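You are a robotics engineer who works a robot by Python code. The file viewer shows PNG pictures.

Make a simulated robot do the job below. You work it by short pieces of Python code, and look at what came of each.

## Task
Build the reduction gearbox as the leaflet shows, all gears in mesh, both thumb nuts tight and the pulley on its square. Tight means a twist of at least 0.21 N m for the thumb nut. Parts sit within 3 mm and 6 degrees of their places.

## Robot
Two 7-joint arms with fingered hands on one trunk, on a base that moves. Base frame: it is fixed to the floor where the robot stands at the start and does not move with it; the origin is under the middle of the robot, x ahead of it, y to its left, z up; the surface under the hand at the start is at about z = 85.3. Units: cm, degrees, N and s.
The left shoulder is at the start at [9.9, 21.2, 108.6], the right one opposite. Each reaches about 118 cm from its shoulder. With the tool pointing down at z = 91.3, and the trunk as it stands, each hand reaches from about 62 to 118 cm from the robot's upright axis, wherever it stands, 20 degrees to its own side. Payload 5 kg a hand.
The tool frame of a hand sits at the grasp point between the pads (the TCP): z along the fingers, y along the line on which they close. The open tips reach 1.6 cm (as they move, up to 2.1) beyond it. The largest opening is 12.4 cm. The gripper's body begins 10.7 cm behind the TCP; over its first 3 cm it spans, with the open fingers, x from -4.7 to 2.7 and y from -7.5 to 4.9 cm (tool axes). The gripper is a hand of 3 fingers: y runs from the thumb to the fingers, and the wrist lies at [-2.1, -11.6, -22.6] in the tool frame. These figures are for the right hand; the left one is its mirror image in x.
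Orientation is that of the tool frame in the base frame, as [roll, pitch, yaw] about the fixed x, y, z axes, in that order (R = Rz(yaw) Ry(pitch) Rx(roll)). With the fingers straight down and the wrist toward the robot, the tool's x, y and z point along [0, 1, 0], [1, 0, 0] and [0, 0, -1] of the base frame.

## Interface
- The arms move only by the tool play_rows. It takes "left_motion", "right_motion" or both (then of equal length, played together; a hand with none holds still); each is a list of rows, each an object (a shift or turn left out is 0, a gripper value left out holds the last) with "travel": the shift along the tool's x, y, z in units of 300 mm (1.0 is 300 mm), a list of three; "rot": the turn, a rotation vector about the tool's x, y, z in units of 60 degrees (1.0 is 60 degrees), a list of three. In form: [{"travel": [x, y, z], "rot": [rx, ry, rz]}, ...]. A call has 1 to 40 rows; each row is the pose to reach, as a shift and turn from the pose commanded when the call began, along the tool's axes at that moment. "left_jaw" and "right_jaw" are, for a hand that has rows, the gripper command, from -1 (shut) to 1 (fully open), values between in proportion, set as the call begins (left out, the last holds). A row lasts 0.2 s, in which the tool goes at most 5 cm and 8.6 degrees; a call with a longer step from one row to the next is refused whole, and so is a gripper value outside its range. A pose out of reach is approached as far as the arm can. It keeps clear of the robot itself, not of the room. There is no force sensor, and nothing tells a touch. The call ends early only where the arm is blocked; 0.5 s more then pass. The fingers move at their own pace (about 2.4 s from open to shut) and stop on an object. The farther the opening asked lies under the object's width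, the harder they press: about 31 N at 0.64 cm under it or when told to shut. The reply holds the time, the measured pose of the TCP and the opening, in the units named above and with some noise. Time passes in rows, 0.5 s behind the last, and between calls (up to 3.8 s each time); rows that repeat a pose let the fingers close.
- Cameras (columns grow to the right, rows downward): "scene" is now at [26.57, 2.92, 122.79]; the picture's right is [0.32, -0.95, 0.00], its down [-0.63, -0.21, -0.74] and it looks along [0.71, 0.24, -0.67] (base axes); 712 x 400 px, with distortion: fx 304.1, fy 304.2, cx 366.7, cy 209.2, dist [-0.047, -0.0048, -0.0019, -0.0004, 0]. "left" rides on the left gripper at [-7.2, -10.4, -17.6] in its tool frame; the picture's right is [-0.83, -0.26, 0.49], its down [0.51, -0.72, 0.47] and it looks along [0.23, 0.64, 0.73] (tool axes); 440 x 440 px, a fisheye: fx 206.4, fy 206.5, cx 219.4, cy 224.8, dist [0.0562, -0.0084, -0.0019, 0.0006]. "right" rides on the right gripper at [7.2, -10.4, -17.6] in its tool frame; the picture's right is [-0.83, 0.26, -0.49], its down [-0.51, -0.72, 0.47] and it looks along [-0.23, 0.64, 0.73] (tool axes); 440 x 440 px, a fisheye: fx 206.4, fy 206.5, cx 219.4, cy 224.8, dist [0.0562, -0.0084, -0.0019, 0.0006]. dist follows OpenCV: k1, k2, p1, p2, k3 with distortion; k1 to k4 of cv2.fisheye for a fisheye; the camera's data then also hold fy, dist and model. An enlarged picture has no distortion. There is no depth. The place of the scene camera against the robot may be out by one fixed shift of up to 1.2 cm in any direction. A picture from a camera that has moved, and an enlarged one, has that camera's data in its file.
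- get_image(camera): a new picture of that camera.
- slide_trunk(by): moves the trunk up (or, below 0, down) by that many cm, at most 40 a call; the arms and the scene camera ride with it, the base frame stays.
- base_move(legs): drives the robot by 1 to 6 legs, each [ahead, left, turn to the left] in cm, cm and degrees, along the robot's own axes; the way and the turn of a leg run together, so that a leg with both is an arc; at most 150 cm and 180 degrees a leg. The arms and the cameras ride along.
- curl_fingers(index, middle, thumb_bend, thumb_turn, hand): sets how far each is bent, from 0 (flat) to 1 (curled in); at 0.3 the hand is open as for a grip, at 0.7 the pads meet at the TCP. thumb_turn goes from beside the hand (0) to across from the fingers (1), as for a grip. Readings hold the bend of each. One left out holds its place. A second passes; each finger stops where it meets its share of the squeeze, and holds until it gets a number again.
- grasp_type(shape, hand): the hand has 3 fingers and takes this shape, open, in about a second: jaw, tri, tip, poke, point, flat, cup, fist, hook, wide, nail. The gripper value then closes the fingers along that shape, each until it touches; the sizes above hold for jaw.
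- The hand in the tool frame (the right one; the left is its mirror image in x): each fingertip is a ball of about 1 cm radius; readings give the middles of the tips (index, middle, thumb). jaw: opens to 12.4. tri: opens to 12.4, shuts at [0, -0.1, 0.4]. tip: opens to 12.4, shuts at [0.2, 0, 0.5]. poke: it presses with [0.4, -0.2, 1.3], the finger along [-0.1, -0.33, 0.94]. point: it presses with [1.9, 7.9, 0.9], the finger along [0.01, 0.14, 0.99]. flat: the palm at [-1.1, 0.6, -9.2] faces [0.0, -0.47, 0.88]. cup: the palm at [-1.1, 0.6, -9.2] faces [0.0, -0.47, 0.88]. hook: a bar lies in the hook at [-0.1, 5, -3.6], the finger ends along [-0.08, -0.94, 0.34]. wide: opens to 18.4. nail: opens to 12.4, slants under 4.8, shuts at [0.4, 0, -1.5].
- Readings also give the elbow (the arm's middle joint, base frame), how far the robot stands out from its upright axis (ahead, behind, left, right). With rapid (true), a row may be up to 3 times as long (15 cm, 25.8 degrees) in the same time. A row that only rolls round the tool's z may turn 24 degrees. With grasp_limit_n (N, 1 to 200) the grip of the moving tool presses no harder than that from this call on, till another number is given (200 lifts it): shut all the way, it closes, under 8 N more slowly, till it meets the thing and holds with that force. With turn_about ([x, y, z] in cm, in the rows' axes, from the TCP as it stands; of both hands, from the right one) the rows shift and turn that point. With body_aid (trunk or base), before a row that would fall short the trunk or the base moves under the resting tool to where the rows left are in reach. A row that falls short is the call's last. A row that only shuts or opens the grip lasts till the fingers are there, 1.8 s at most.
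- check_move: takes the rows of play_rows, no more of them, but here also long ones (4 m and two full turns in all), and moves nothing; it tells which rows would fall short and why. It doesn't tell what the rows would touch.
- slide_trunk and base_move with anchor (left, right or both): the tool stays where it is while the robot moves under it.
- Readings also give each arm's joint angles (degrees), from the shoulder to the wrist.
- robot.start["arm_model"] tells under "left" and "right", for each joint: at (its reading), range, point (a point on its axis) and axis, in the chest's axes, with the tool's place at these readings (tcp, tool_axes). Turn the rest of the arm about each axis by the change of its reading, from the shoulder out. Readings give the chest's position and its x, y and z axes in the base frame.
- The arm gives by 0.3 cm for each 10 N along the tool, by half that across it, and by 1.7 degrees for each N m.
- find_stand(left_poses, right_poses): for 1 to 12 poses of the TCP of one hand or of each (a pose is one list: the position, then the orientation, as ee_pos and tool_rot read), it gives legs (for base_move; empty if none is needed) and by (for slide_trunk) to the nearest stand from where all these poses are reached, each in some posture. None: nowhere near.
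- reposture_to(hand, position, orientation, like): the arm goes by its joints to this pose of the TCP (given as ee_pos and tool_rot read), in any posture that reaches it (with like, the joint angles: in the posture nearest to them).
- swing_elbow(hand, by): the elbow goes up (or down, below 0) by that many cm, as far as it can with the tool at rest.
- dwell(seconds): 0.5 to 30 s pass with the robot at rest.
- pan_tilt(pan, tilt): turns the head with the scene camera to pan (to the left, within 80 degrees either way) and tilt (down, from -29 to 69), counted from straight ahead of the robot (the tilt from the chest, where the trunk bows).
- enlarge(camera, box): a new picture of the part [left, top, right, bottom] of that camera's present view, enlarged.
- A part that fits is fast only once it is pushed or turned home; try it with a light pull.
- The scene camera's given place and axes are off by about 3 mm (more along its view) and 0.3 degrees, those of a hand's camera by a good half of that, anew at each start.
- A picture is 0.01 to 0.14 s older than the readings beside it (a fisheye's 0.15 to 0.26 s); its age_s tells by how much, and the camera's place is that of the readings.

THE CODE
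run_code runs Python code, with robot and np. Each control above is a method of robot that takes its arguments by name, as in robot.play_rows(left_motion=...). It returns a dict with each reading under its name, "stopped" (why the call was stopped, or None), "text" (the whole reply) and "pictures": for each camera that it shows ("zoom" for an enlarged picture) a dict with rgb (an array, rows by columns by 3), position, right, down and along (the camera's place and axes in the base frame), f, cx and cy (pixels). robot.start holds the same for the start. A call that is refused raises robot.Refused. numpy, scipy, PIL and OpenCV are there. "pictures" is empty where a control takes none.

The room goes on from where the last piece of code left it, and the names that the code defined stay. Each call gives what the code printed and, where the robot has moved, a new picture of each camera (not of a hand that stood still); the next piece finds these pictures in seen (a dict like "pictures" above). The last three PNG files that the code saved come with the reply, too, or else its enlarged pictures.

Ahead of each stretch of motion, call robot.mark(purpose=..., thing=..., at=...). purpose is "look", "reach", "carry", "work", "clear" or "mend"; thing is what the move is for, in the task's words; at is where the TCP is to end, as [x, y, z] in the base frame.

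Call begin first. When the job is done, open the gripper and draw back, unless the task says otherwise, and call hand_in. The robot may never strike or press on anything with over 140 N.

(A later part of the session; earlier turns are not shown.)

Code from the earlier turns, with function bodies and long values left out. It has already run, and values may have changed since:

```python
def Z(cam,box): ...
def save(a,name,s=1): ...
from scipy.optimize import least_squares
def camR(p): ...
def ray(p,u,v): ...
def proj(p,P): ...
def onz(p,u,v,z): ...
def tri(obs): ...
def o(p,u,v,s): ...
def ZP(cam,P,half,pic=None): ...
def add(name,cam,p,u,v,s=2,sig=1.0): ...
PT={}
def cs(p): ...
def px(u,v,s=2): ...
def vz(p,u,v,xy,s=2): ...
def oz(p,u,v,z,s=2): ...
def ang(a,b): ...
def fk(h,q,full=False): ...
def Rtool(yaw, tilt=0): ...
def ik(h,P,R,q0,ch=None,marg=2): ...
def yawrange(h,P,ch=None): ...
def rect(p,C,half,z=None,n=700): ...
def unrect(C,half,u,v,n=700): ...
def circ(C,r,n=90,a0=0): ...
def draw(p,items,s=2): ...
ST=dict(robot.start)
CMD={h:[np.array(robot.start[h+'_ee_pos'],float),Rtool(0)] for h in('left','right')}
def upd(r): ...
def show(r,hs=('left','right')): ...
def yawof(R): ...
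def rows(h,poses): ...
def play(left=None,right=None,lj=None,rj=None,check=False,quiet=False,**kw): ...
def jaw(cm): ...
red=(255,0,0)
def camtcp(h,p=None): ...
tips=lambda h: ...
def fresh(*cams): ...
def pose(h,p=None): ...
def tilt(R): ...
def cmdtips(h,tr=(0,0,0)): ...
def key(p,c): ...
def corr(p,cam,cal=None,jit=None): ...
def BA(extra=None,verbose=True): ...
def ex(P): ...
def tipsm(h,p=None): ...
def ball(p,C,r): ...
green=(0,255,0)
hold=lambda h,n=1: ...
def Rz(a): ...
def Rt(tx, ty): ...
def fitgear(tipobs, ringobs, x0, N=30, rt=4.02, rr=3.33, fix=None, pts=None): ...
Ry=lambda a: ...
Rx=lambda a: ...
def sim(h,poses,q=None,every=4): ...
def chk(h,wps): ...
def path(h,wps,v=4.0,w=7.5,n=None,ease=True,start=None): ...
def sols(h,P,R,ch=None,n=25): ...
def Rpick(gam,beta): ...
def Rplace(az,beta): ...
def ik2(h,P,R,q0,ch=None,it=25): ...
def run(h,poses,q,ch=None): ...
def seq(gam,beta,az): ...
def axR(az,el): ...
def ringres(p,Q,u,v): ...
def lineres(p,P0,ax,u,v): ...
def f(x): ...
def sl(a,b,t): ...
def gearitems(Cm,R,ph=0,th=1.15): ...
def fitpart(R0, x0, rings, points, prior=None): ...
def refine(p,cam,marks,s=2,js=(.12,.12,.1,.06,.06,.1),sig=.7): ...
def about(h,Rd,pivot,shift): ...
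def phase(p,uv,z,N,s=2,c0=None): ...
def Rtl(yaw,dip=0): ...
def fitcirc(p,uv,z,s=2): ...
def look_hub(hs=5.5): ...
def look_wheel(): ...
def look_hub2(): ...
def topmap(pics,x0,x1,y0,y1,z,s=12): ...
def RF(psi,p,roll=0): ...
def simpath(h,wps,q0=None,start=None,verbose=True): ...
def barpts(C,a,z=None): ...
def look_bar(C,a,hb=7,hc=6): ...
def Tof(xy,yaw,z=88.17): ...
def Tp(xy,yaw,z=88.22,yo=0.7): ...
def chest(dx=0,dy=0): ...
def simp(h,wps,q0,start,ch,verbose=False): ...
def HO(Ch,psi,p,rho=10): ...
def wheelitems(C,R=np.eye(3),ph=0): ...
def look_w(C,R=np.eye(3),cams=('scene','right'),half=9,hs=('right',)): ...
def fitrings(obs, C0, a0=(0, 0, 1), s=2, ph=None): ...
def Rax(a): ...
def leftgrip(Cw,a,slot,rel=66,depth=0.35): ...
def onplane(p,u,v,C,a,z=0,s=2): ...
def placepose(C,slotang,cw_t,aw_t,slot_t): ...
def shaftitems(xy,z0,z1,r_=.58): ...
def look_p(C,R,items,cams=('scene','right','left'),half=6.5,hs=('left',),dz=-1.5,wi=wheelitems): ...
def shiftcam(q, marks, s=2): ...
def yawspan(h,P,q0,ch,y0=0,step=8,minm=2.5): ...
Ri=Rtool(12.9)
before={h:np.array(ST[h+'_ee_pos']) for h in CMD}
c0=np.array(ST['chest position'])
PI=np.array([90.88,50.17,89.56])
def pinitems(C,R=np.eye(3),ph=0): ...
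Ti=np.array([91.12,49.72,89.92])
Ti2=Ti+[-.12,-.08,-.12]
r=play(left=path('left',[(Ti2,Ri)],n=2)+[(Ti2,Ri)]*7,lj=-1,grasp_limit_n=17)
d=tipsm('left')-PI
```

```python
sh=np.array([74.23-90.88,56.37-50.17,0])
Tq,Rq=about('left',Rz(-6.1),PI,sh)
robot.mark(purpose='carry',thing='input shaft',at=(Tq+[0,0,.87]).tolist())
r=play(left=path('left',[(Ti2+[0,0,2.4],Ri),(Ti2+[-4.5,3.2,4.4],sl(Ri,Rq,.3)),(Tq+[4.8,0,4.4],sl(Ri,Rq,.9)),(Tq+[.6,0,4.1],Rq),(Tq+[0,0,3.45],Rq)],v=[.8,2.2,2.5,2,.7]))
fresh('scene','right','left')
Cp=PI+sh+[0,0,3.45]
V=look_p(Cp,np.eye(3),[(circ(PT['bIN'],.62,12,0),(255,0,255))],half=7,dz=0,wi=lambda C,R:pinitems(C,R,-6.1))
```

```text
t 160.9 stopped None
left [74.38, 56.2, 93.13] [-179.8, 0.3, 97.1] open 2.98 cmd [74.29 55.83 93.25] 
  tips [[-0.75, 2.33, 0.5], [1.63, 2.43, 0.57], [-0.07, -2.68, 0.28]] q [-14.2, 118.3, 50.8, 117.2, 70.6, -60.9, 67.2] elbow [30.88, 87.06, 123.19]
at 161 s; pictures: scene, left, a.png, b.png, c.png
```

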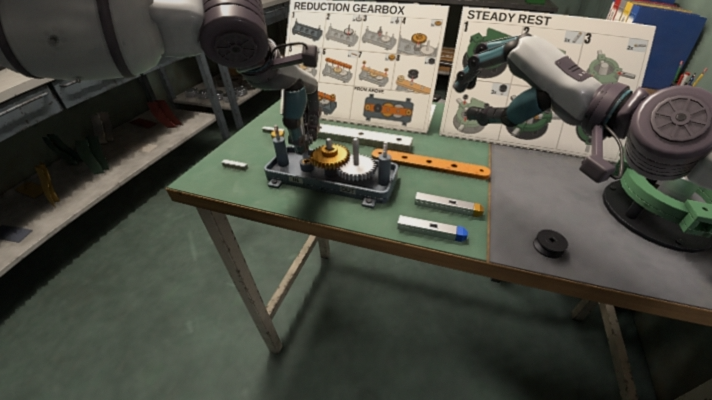

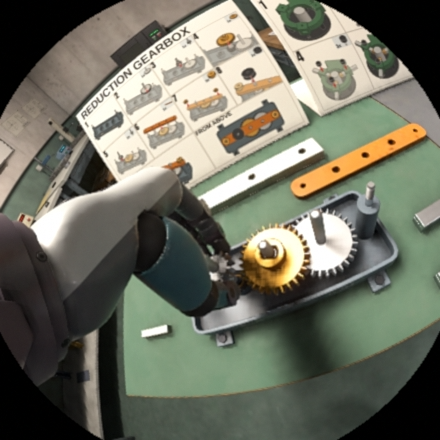

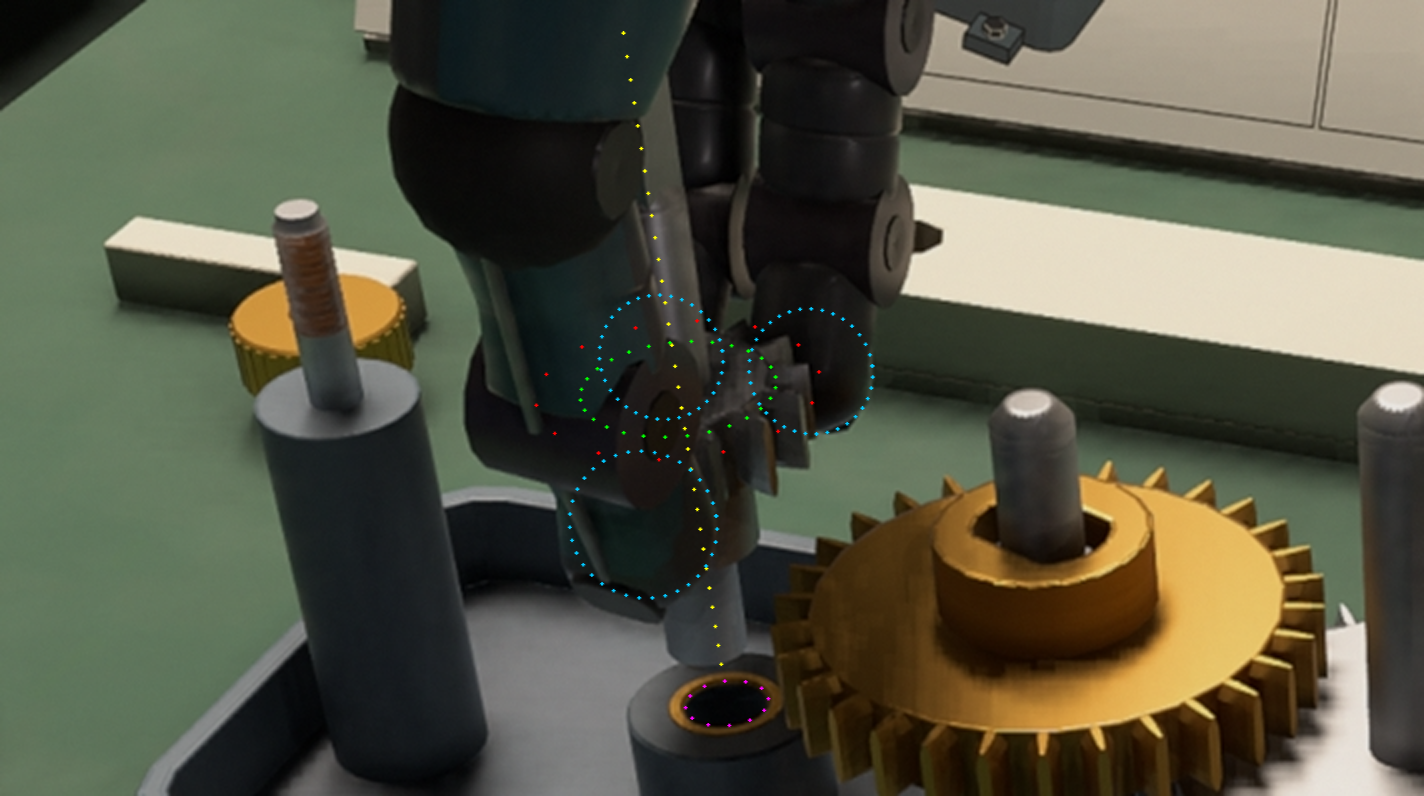

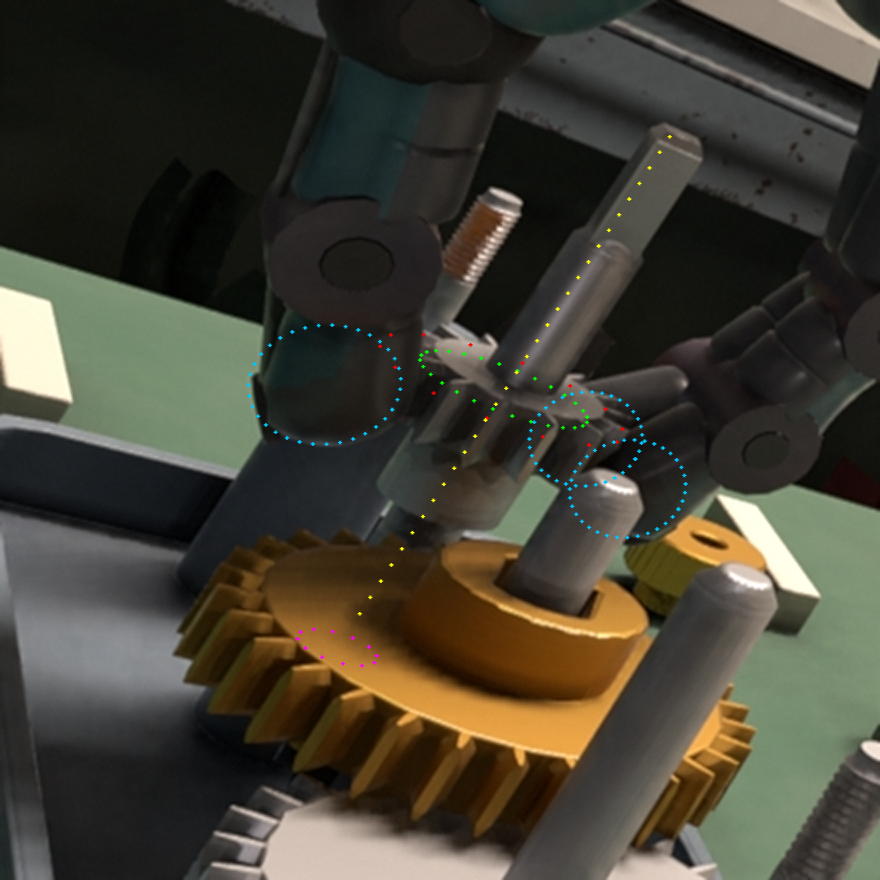

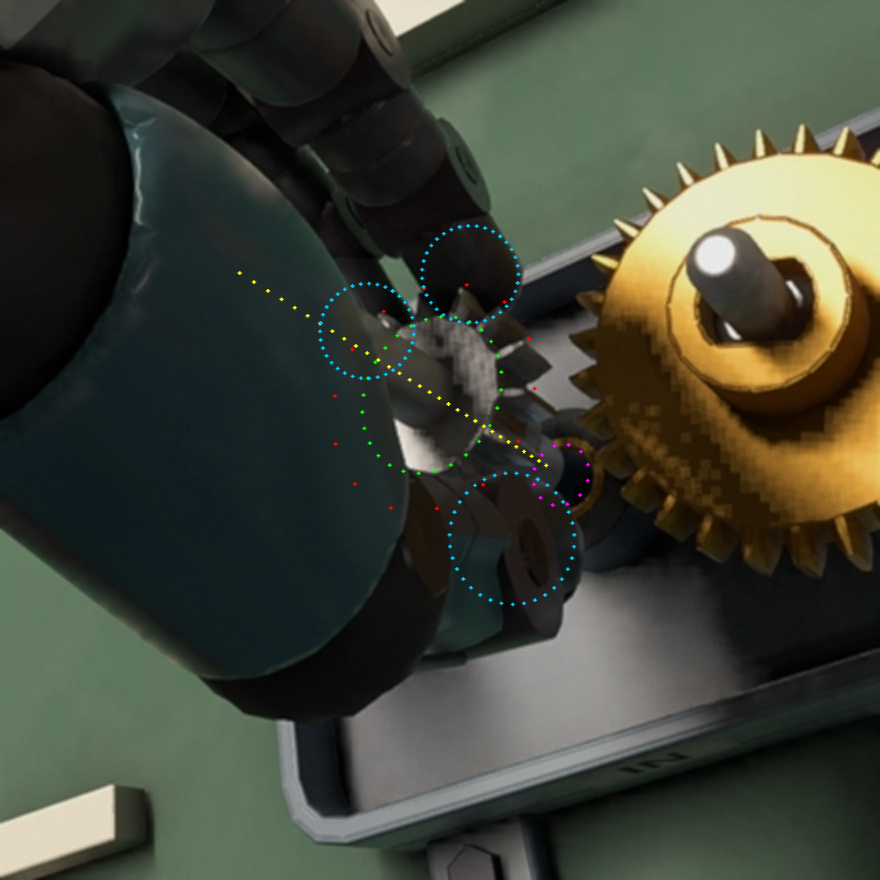

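```python
a=shiftcam(V['scene'],{'tMID':(1028,404),'tOUT':(1400,397),'studL':(296,210),'bIN':(726,703)})
b=shiftcam(V['right'],{'tMID':(617,481),'tOUT':(745,575),'studL':(506,197),'studR':(877,751)})
c=shiftcam(V['left'],{'tMID':(714,254),'bIN':(563,475)})
def fitaxis(obs,C0):
    # obs: (pic,u,v[,height or None]) points on the axis
    def f(x):
        C_=np.array([x[0],x[1],C0[2]+x[4]]); a_=np.array([x[2],x[3],1]); a_/=np.linalg.norm(a_); out=[]
        for p,u,v,hh in obs:
            o_,d=ray(p,*px(u,v,2))
            if hh is None:
                n=np.cross(d,a_); n/=np.linalg.norm(n); out.append(np.dot(C_-o_,n))
            else:
                w=C_+hh*a_-o_; out+=list(w-d*np.dot(w,d))
        return np.array(out+[x[4]*.1])
    r=least_squares(f,[C0[0],C0[1],0,0,0]); print('C',r.x[:2],C0[2]+r.x[4],'lean deg',np.degrees(r.x[2:4]),np.round(r.fun,2))
    a_=np.array([r.x[2],r.x[3],1]); return np.array([r.x[0],r.x[1],C0[2]+r.x[4]]),a_/np.linalg.norm(a_)
Cp2,ap=fitaxis([(a,706,630,None),(a,649,215,None),(b,682,135,5.89),(b,525,378,None),(b,437,503,None),(b,415,527,None),(c,436,394,.6)],Cp)
print('stub end',Cp2-4*ap,'top',Cp2+5.9*ap)
tt=np.array([onplane(c,*q,Cp2,ap,.58) for q in [(418,292),(462,287),(502,304),(527,340),(531,391)]])-Cp2; an=np.degrees(np.arctan2(tt[:,1],tt[:,0])); print('pinion teeth +6.1',(an+6.1+12.86)%25.714-12.86)
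tt=np.array([oz(c,*q,91.1) for q in [(593,256),(614,221),(644,189),(678,163),(717,144),(760,130),(803,125),(577,297),(570,338),(572,378)]])-PT['bMID']; an=np.degrees(np.arctan2(tt[:,1],tt[:,0])); print('wheel teeth -70.3',(an-70.3+6)%12-6)
```

```text
turn [-0.01 -0.03 -0.01] [ 0.1 -0.8  1.   0.3 -0.3  0.3 -0.8  0.3]
turn [-0.02  0.2   0.04] [-1.8 -0.8 -0.3 -0.2  0.2 -0.6  2.1  1.6]
turn [-0.12  0.17  0.1 ] [-0.3 -1.3  0.2  1.2]
C [74.17 56.36] 93.05778289930562 lean deg [ 0.74 -0.7 ] [ 0.03  0.04  0.02 -0.01 -0.01 -0.07 -0.02  0.05 -0.02  0.05  0.01  0.  ]
stub end [74.12 56.4  89.06] top [74.25 56.28 98.96]
pinion teeth +6.1 [5.68 5.86 4.49 3.68 1.49]
wheel teeth -70.3 [-0.05  0.31 -0.04  0.01 -0.03 -0.44 -0.23  0.63  0.69  0.38]
at 161 s; pictures: none, as the robot has not moved
```

```python
T1,R1=about('left',Rz(-1)@Rx(-.7)@Ry(-.7),Cp2,[0.06,0.0,0])
r=play(left=path('left',[(T1+[0,0,-.4],R1),(T1+[0,0,-2.6],R1)],v=[.25,.35]))
fresh('scene','right','left')
Cp=np.array([74.23,56.37,90.43])
V=look_p(Cp,np.eye(3),[],half=7,dz=1,wi=lambda C,R:pinitems(C,R,-6.1))
```

```text
t 163.0 stopped None
left [74.34, 56.11, 90.75] [179.6, 0.9, 95.9] open 2.98 cmd [74.34 55.83 90.66] 
  tips [[-0.75, 2.33, 0.5], [1.63, 2.43, 0.57], [-0.07, -2.68, 0.28]] q [-16.0, 117.7, 49.6, 118.1, 67.2, -58.1, 68.5] elbow [30.95, 87.13, 122.09]
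at 163 s; pictures: scene, left, a.png, b.png, c.png
```

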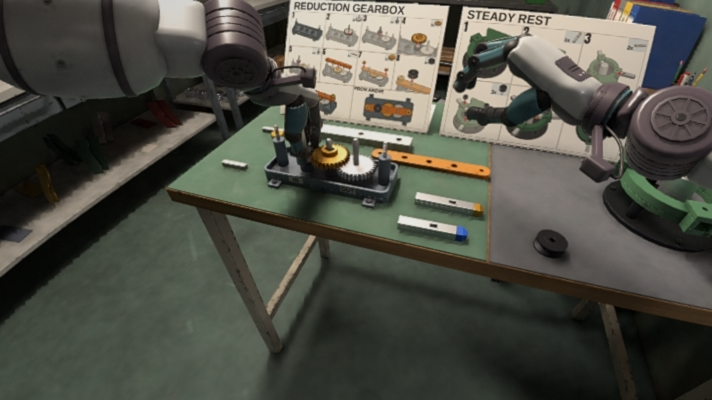

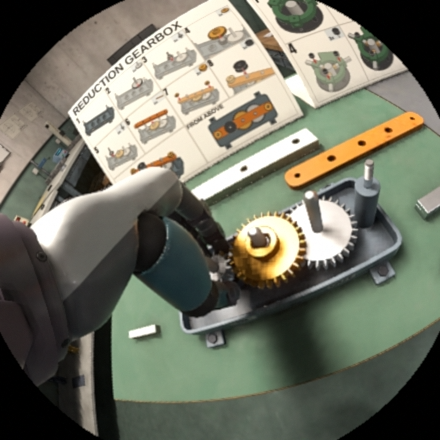

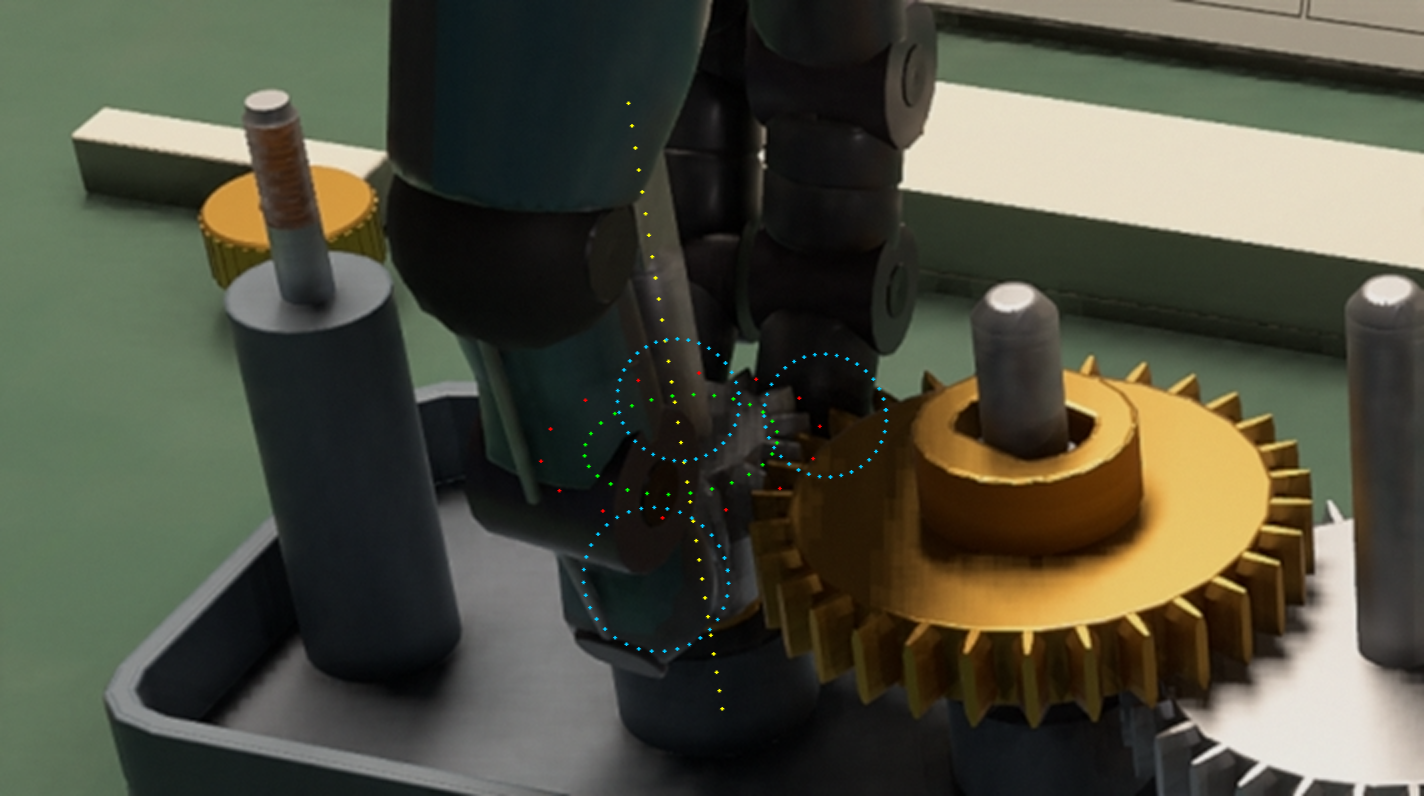

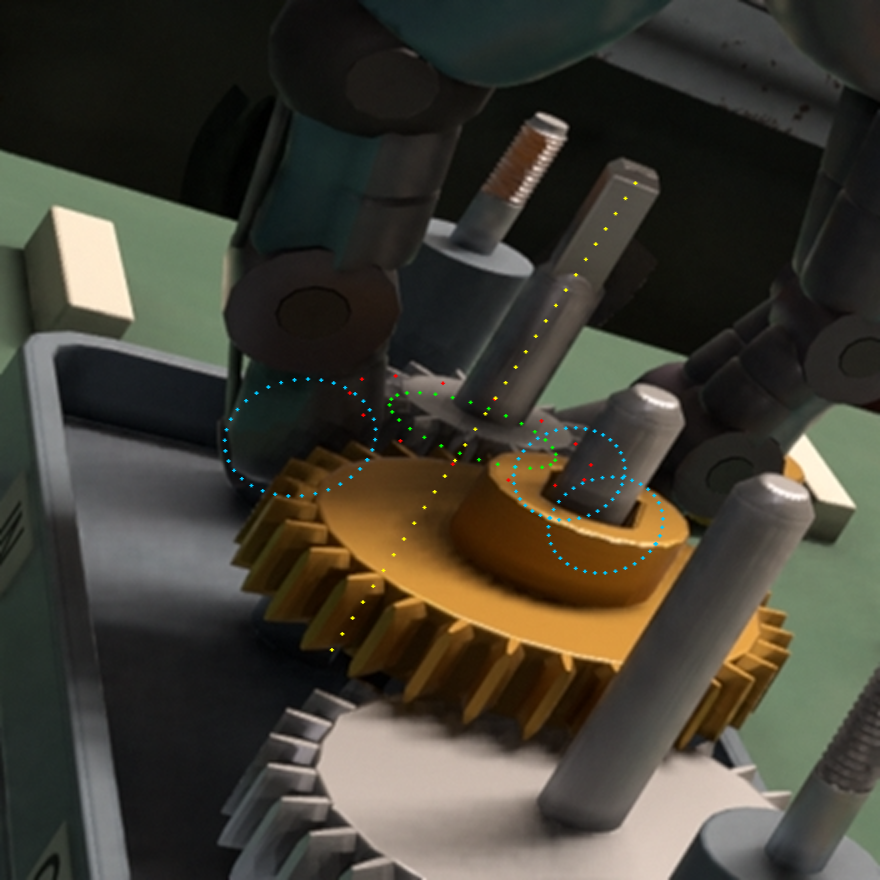

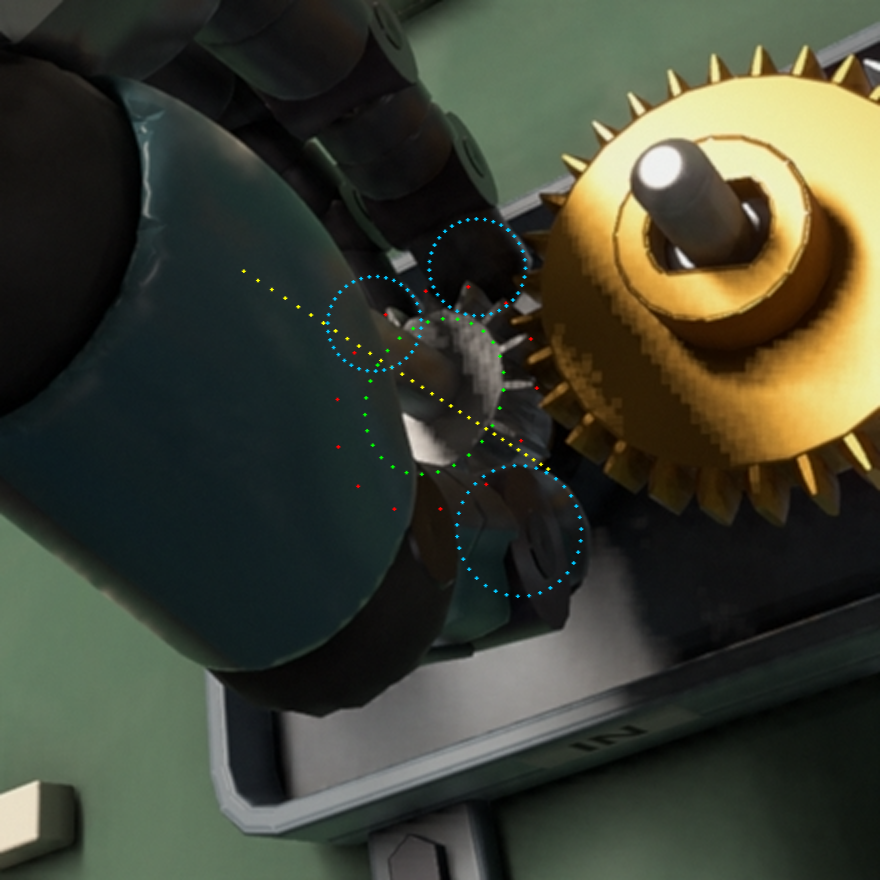

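```python
A1=ZP('scene',[85.2,32.5,86.4],16); save(draw(corr(A1,'scene'),barpts([85.2,32.5,86.46],90.8)),'a.png')
A2=ZP('right',[85.2,32.5,86.4],15); save(draw(corr(A2,'right'),barpts([85.2,32.5,86.46],90.8)),'b.png')
Tc,Rc=CMD['left']
pl=hold('left',2)+path('left',[(Tc+[0,0,3],Rc),(Tc+[0,0,8.2],Rtool(6)),([78,63,100.5],Rtool(14)),([85,73,99],Rtool(25))],v=[1.3,2.5,3,3])
Rb=Rtl(0.8,0.5); Tb=np.array([85.3,32.6,86.95])
pr=path('right',[([82,28,101],RF(28,62)),(Tb+[0,0,6],Rb),(Tb+[0,0,2.5],Rb)],v=[3,3,2])
print(len(pl),len(pr))
r=play(left=pl,right=pr,check=True)
```

```text
15 14
15 every row is in reach
left fingertips at the last pose, as now bent (base frame): [[87.3, 73.5, 98.4], [86.4, 75.7, 98.4], [82.4, 72.1, 98.6]]
right fingertips at the last pose, as now bent (base frame): [[87.4, 33.6, 88.9], [87.5, 31.2, 88.9], [82.9, 32.8, 89.0]]
at 163 s; pictures: scene, a.png, b.png
```

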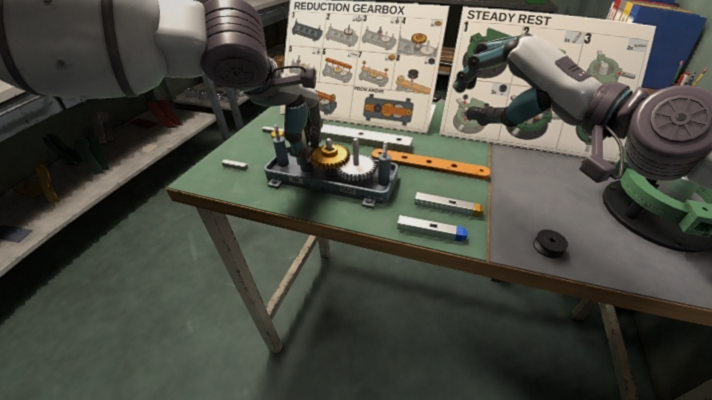

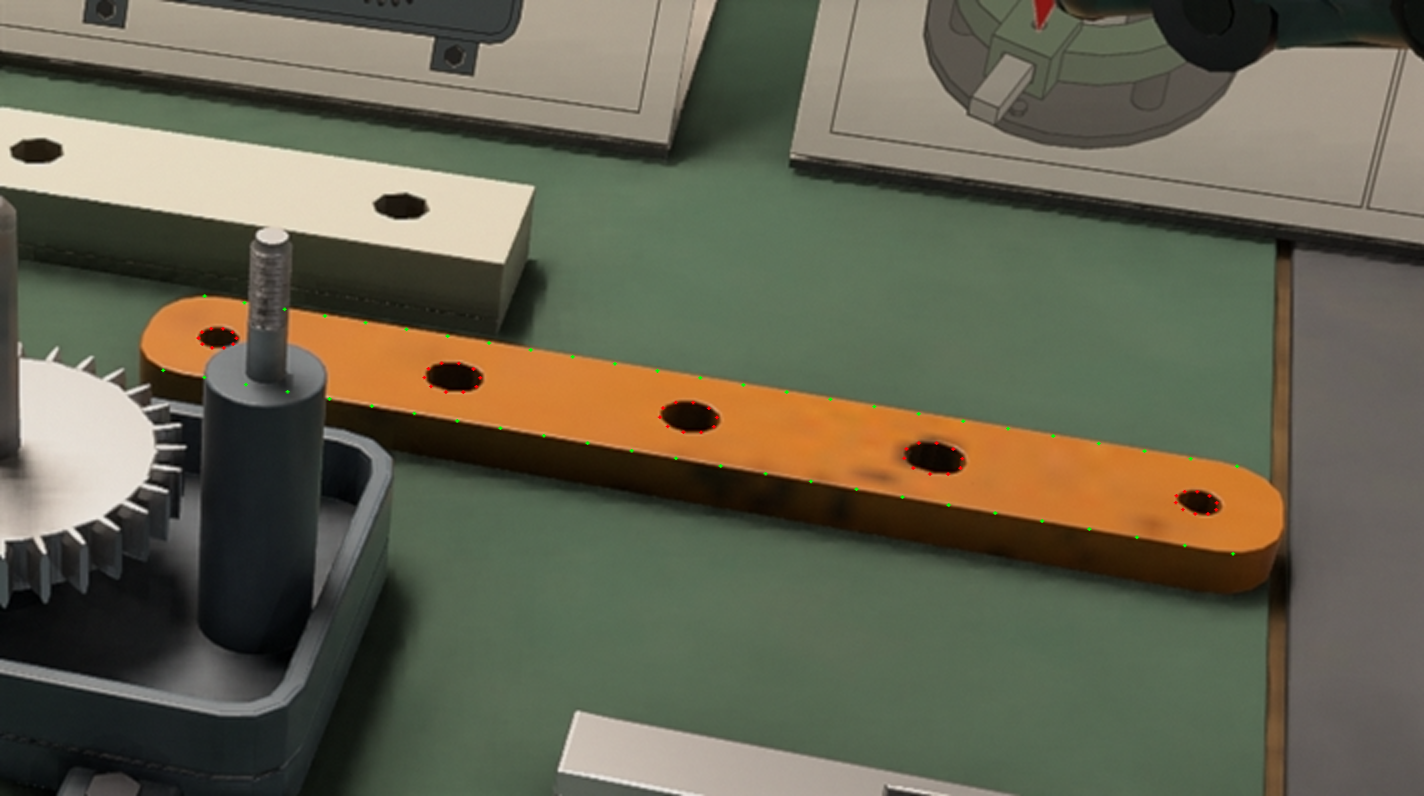

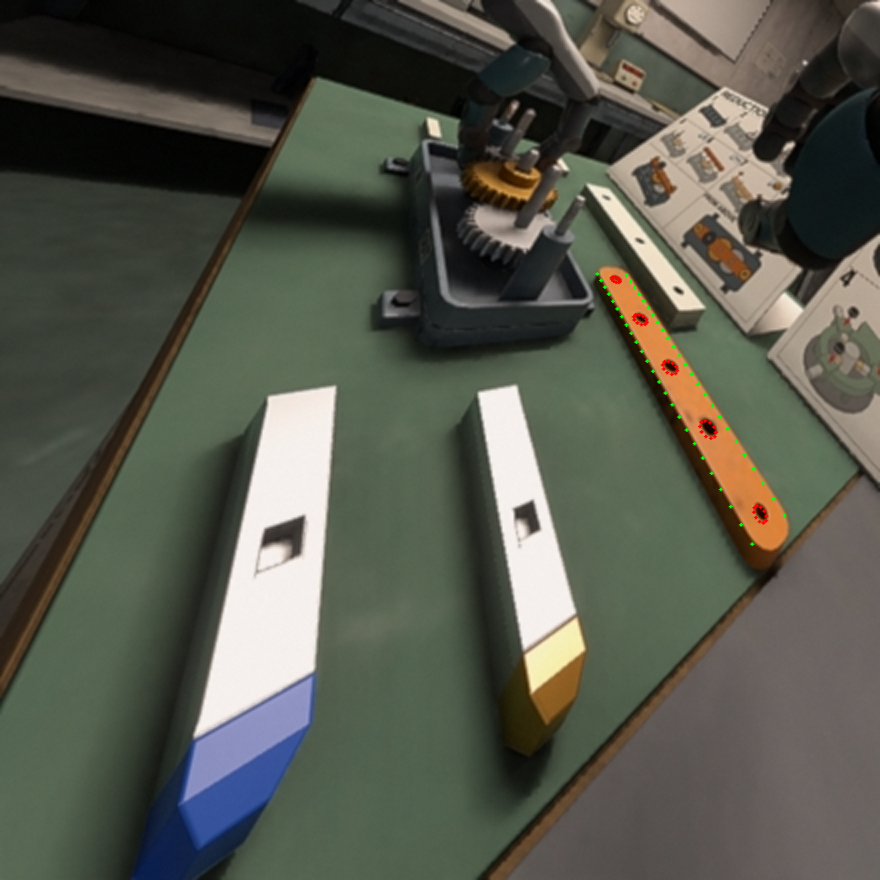

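```python
pr=path('right',[([82,28,101],RF(28,62)),(Tb+[0,0,6],Rb),(Tb+[0,0,2],Rb),(Tb,Rb)],v=[3,3,2,.9])
robot.mark(purpose='reach',thing='bridge',at=Tb.tolist())
r=play(left=pl,right=pr,lj=jaw(4.6),rj=jaw(4.9))
fresh('scene','right','left')
Bm=np.array([85.2,32.5,86.46]); B,C=look_bar(Bm,90.8)
A=ZP('scene',[74.3,53,92],11); save(draw(corr(A,'scene'),pinitems([74.23,56.37,90.54],np.eye(3),-3)),'a.png')
```

```text
t 166.7 stopped None
left [84.85, 73.37, 99.07] [180.0, 0.0, 115.0] open 4.6 cmd [85. 73. 99.] 
  tips [[-0.86, 3.34, 0.48], [1.65, 3.31, 0.51], [0.03, -3.37, 0.31]] q [-15.0, 120.3, 50.7, 92.2, 77.4, -63.3, 59.0] elbow [32.08, 86.29, 124.07]
right [85.13, 32.82, 86.93] [179.4, -0.1, 91.2] open 4.84 cmd [85.3  32.6  86.95] 
  tips [[0.77, 3.34, 0.52], [-1.62, 3.47, 0.42], [0.06, -3.58, 0.45]] q [148.4, 15.5, -120.2, 92.3, 71.3, -56.8, 85.2] elbow [53.84, -5.86, 125.59]
cam pose [85.33 32.73 86.91]
[[ 3.46  1.07 -0.05]
 [ 3.64 -1.32  0.06]
 [-3.44  0.22 -0.04]]
at 167 s; pictures: scene, right, left, b.png, c.png, a.png
```

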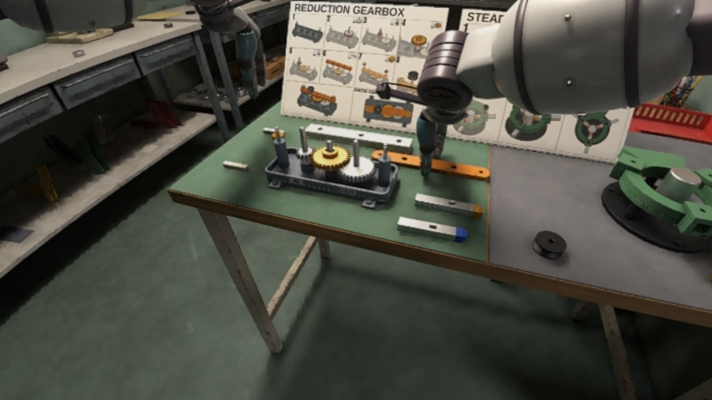

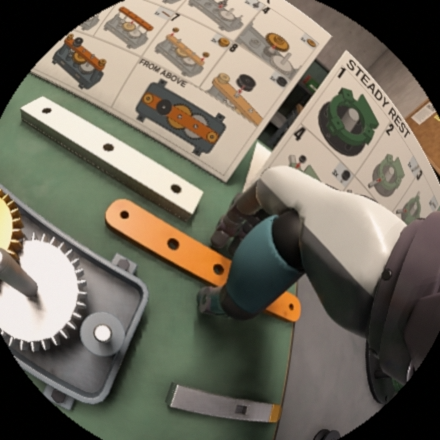

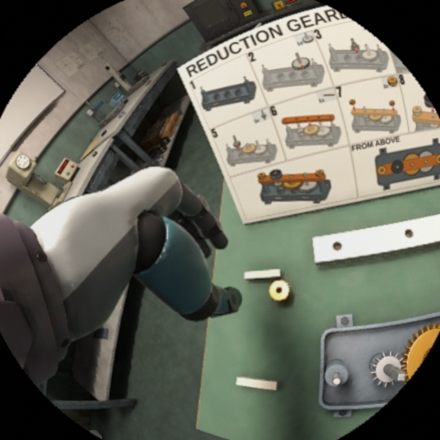

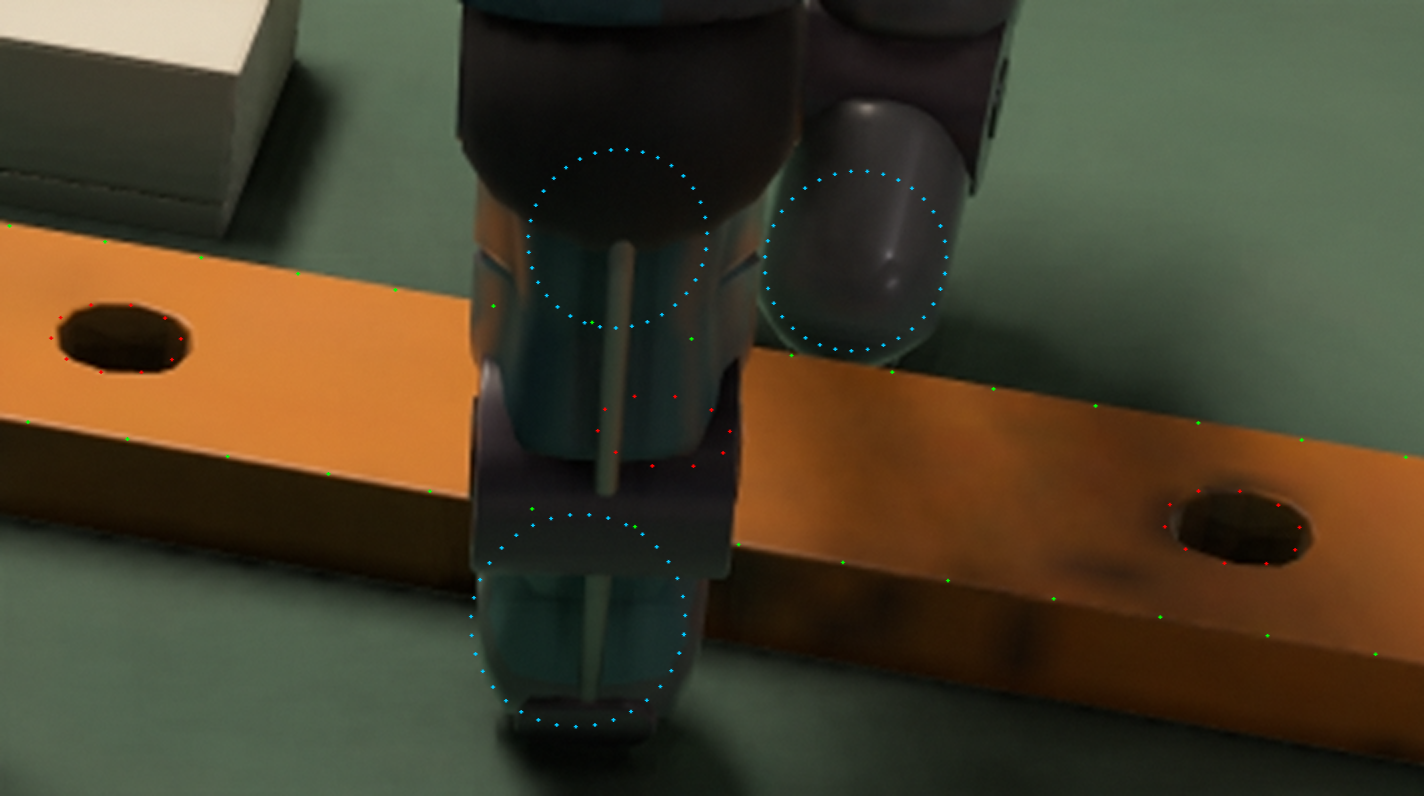

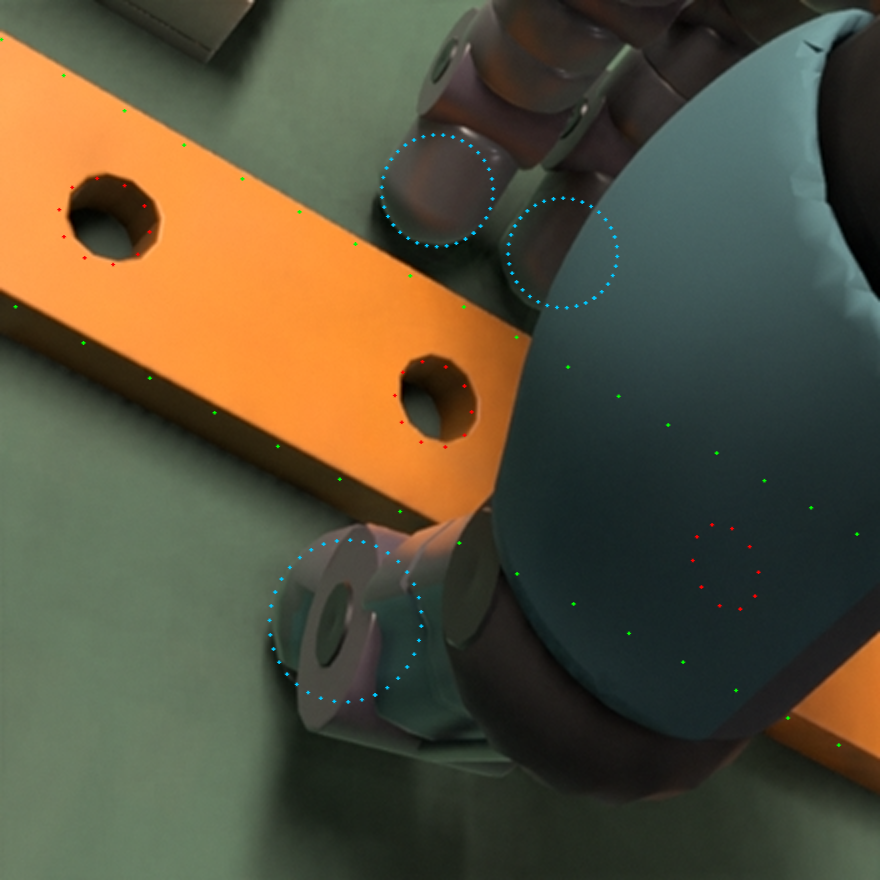

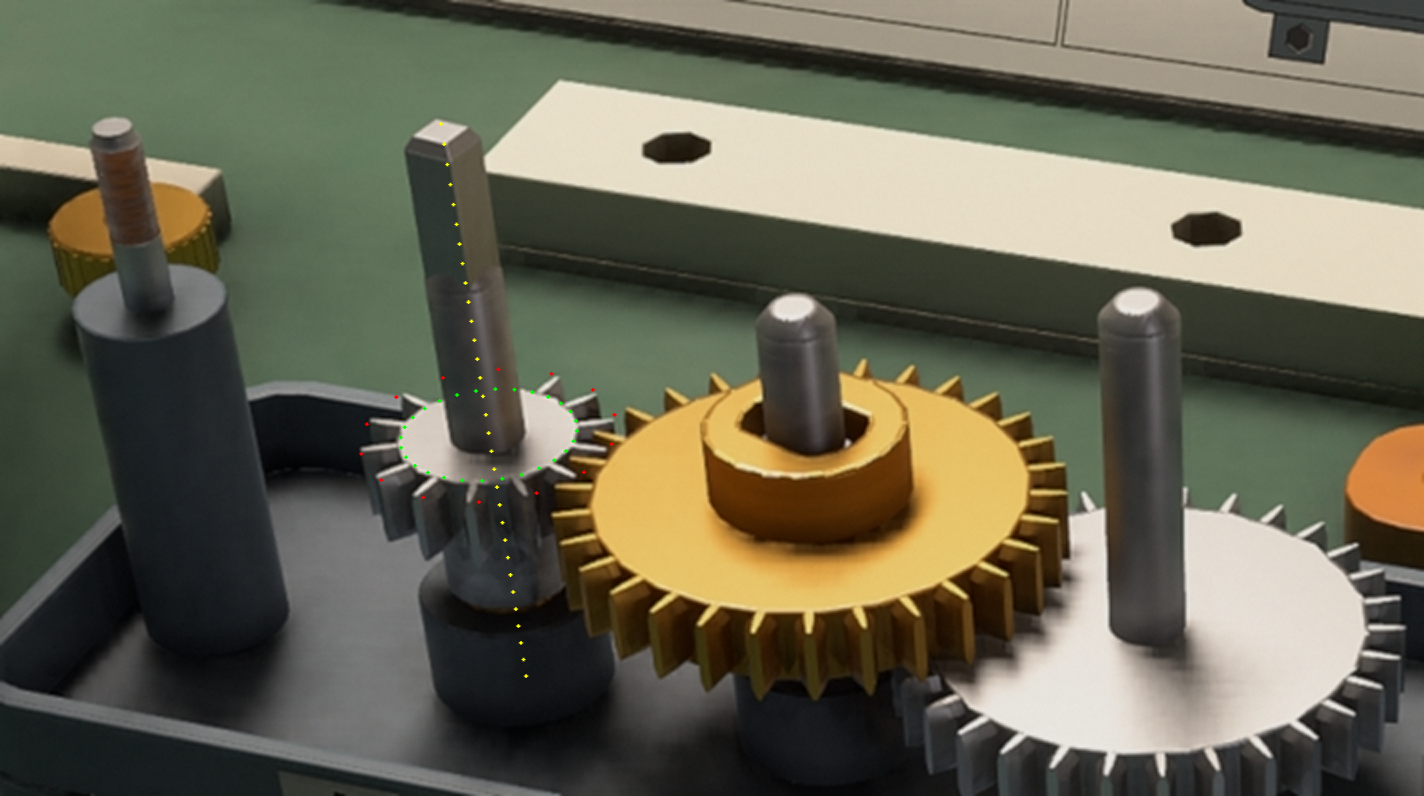

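```python
Tb1=np.array([85.36,32.55,86.80])
r=play(right=path('right',[(Tb1,Rb)],n=2)+[(Tb1,Rb)]*3,rj=jaw(2.5),grasp_limit_n=200)
robot.mark(purpose='carry',thing='bridge',at=[74.4,51.05,94.2])
r=play(right=hold('right',1)+path('right',[(Tb1+[0,0,2.2],Rb)],v=.6))
fresh('scene','right'); B,C=look_bar(Bm+[0,0,2.05],90.8,16,11)
```

```text
t 168.8 stopped None
right [85.31, 32.64, 87.0] [179.5, -0.1, 91.2] open 2.89 cmd [85.36 32.55 86.8 ] 
  tips [[0.88, 2.43, 0.55], [-1.63, 2.44, 0.47], [-0.04, -2.74, 0.42]] q [148.3, 15.5, -120.2, 92.1, 71.4, -56.8, 85.0] elbow [54.13, -5.98, 125.23]
t 170.5 stopped None
right [85.38, 32.68, 88.87] [179.3, 0.0, 91.2] open 2.94 cmd [85.36 32.55 89.  ] 
  tips [[0.81, 2.42, 0.47], [-1.49, 2.39, 0.46], [-0.04, -2.74, 0.42]] q [149.2, 16.0, -119.1, 92.3, 72.5, -57.9, 83.7] elbow [53.52, -6.34, 125.86]
cam pose [85.21 32.87 88.96]
[[ 2.42  1.22  0.  ]
 [ 2.44 -1.08  0.01]
 [-2.72  0.28 -0.  ]]
at 171 s; pictures: scene, right, b.png, c.png
```

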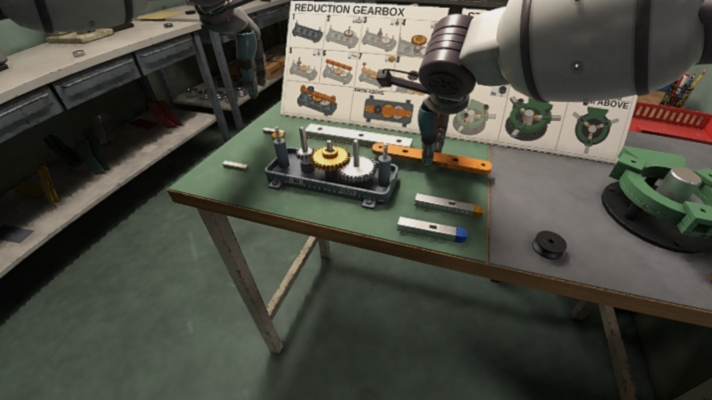

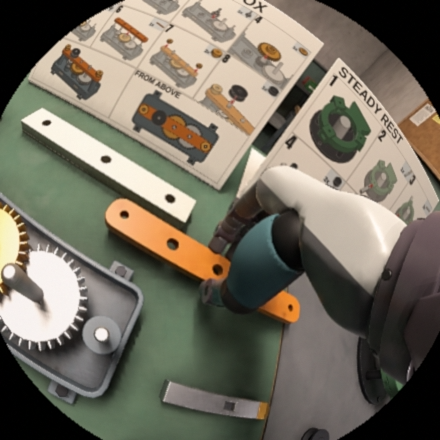

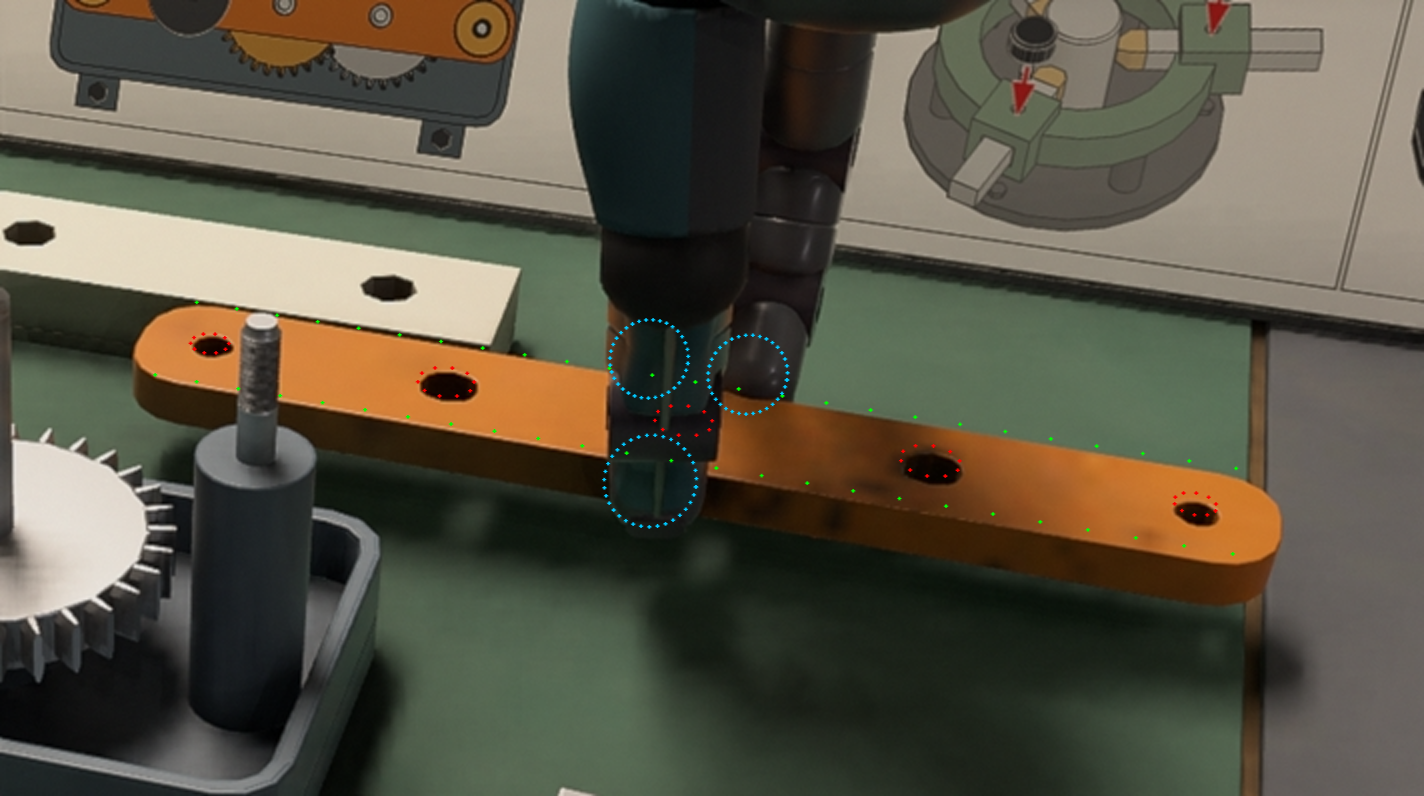

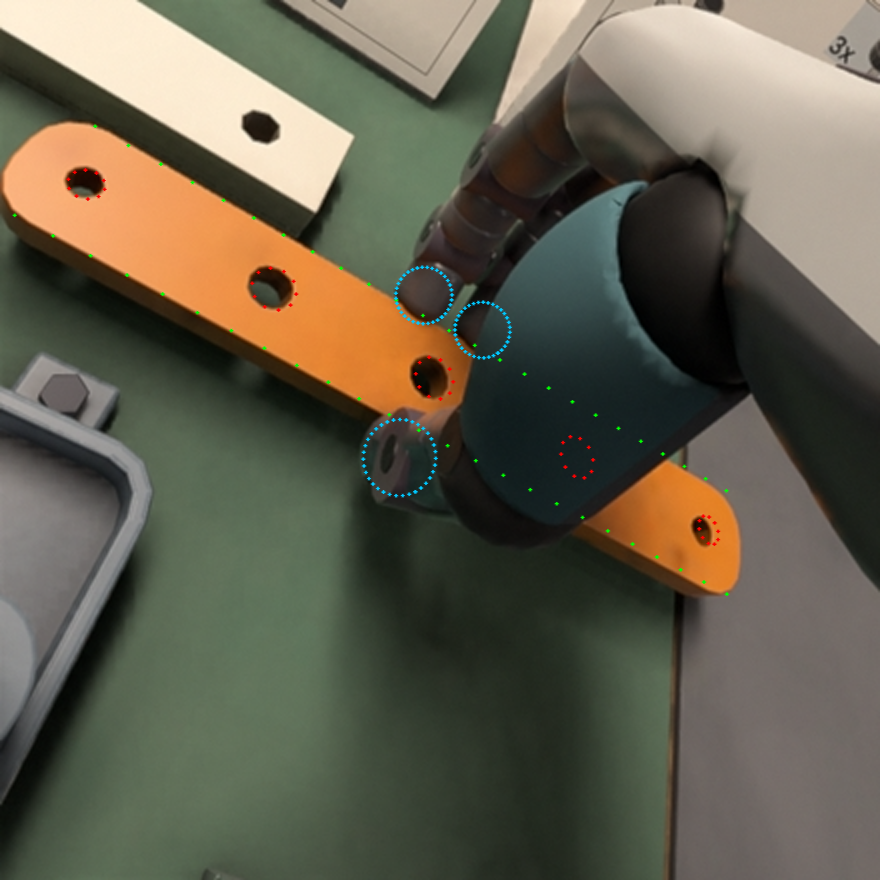

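```python
Rq=Rtl(1.1,0.5); Tq=np.array([74.49,50.93,98.75])
wps=[([85,34,94.5],Rb),([82.5,40,99.0],Rb),([76.5,49,99.7],Rq),(Tq+[.1,-.1,.5],Rq),(Tq,Rq)]
ps=path('right',wps,v=[1.7,2.1,2.3,1.4,.4])
r=play(right=ps,check=True)
if 'every row' in r['text']:
    r=play(right=ps)
    fresh('scene','right','left')
    Bq=np.array([74.33,50.88,98.1]); PT['tIN']=np.array([74.23,56.37,96.3])
    pins=sum([shaftitems(PT[n],93,PT[n][2],.38 if 'stud' in n else .5) for n in('studL','tIN','tMID','tOUT','studR')],[])
    V={}
    for cn,n,c_,hf in (('scene','a',[74.3,50.9,96],16.5),('right','b',[74.3,53,97],12),('left','c',[74.2,59.5,97],6)):
        V[cn]=corr(ZP(cn,c_,hf),cn); save(draw(V[cn],barpts(Bq,91.1)+pins),n+'.png')
```

```text
17 every row is in reach
right fingertips at the last pose, as now bent (base frame): [[76.7, 51.9, 98.2], [76.7, 49.6, 98.2], [71.6, 50.9, 98.2]]
t 175.1 stopped None
right [74.34, 51.08, 98.61] [179.3, 0.1, 91.6] open 2.8 cmd [74.49 50.93 98.75] 
  tips [[0.81, 2.42, 0.47], [-1.49, 2.39, 0.46], [-0.04, -2.74, 0.42]] q [149.1, 2.3, -101.6, 90.2, 75.1, -77.3, 89.5] elbow [54.19, 5.52, 127.17]
at 175 s; pictures: scene, right, a.png, b.png, c.png
```

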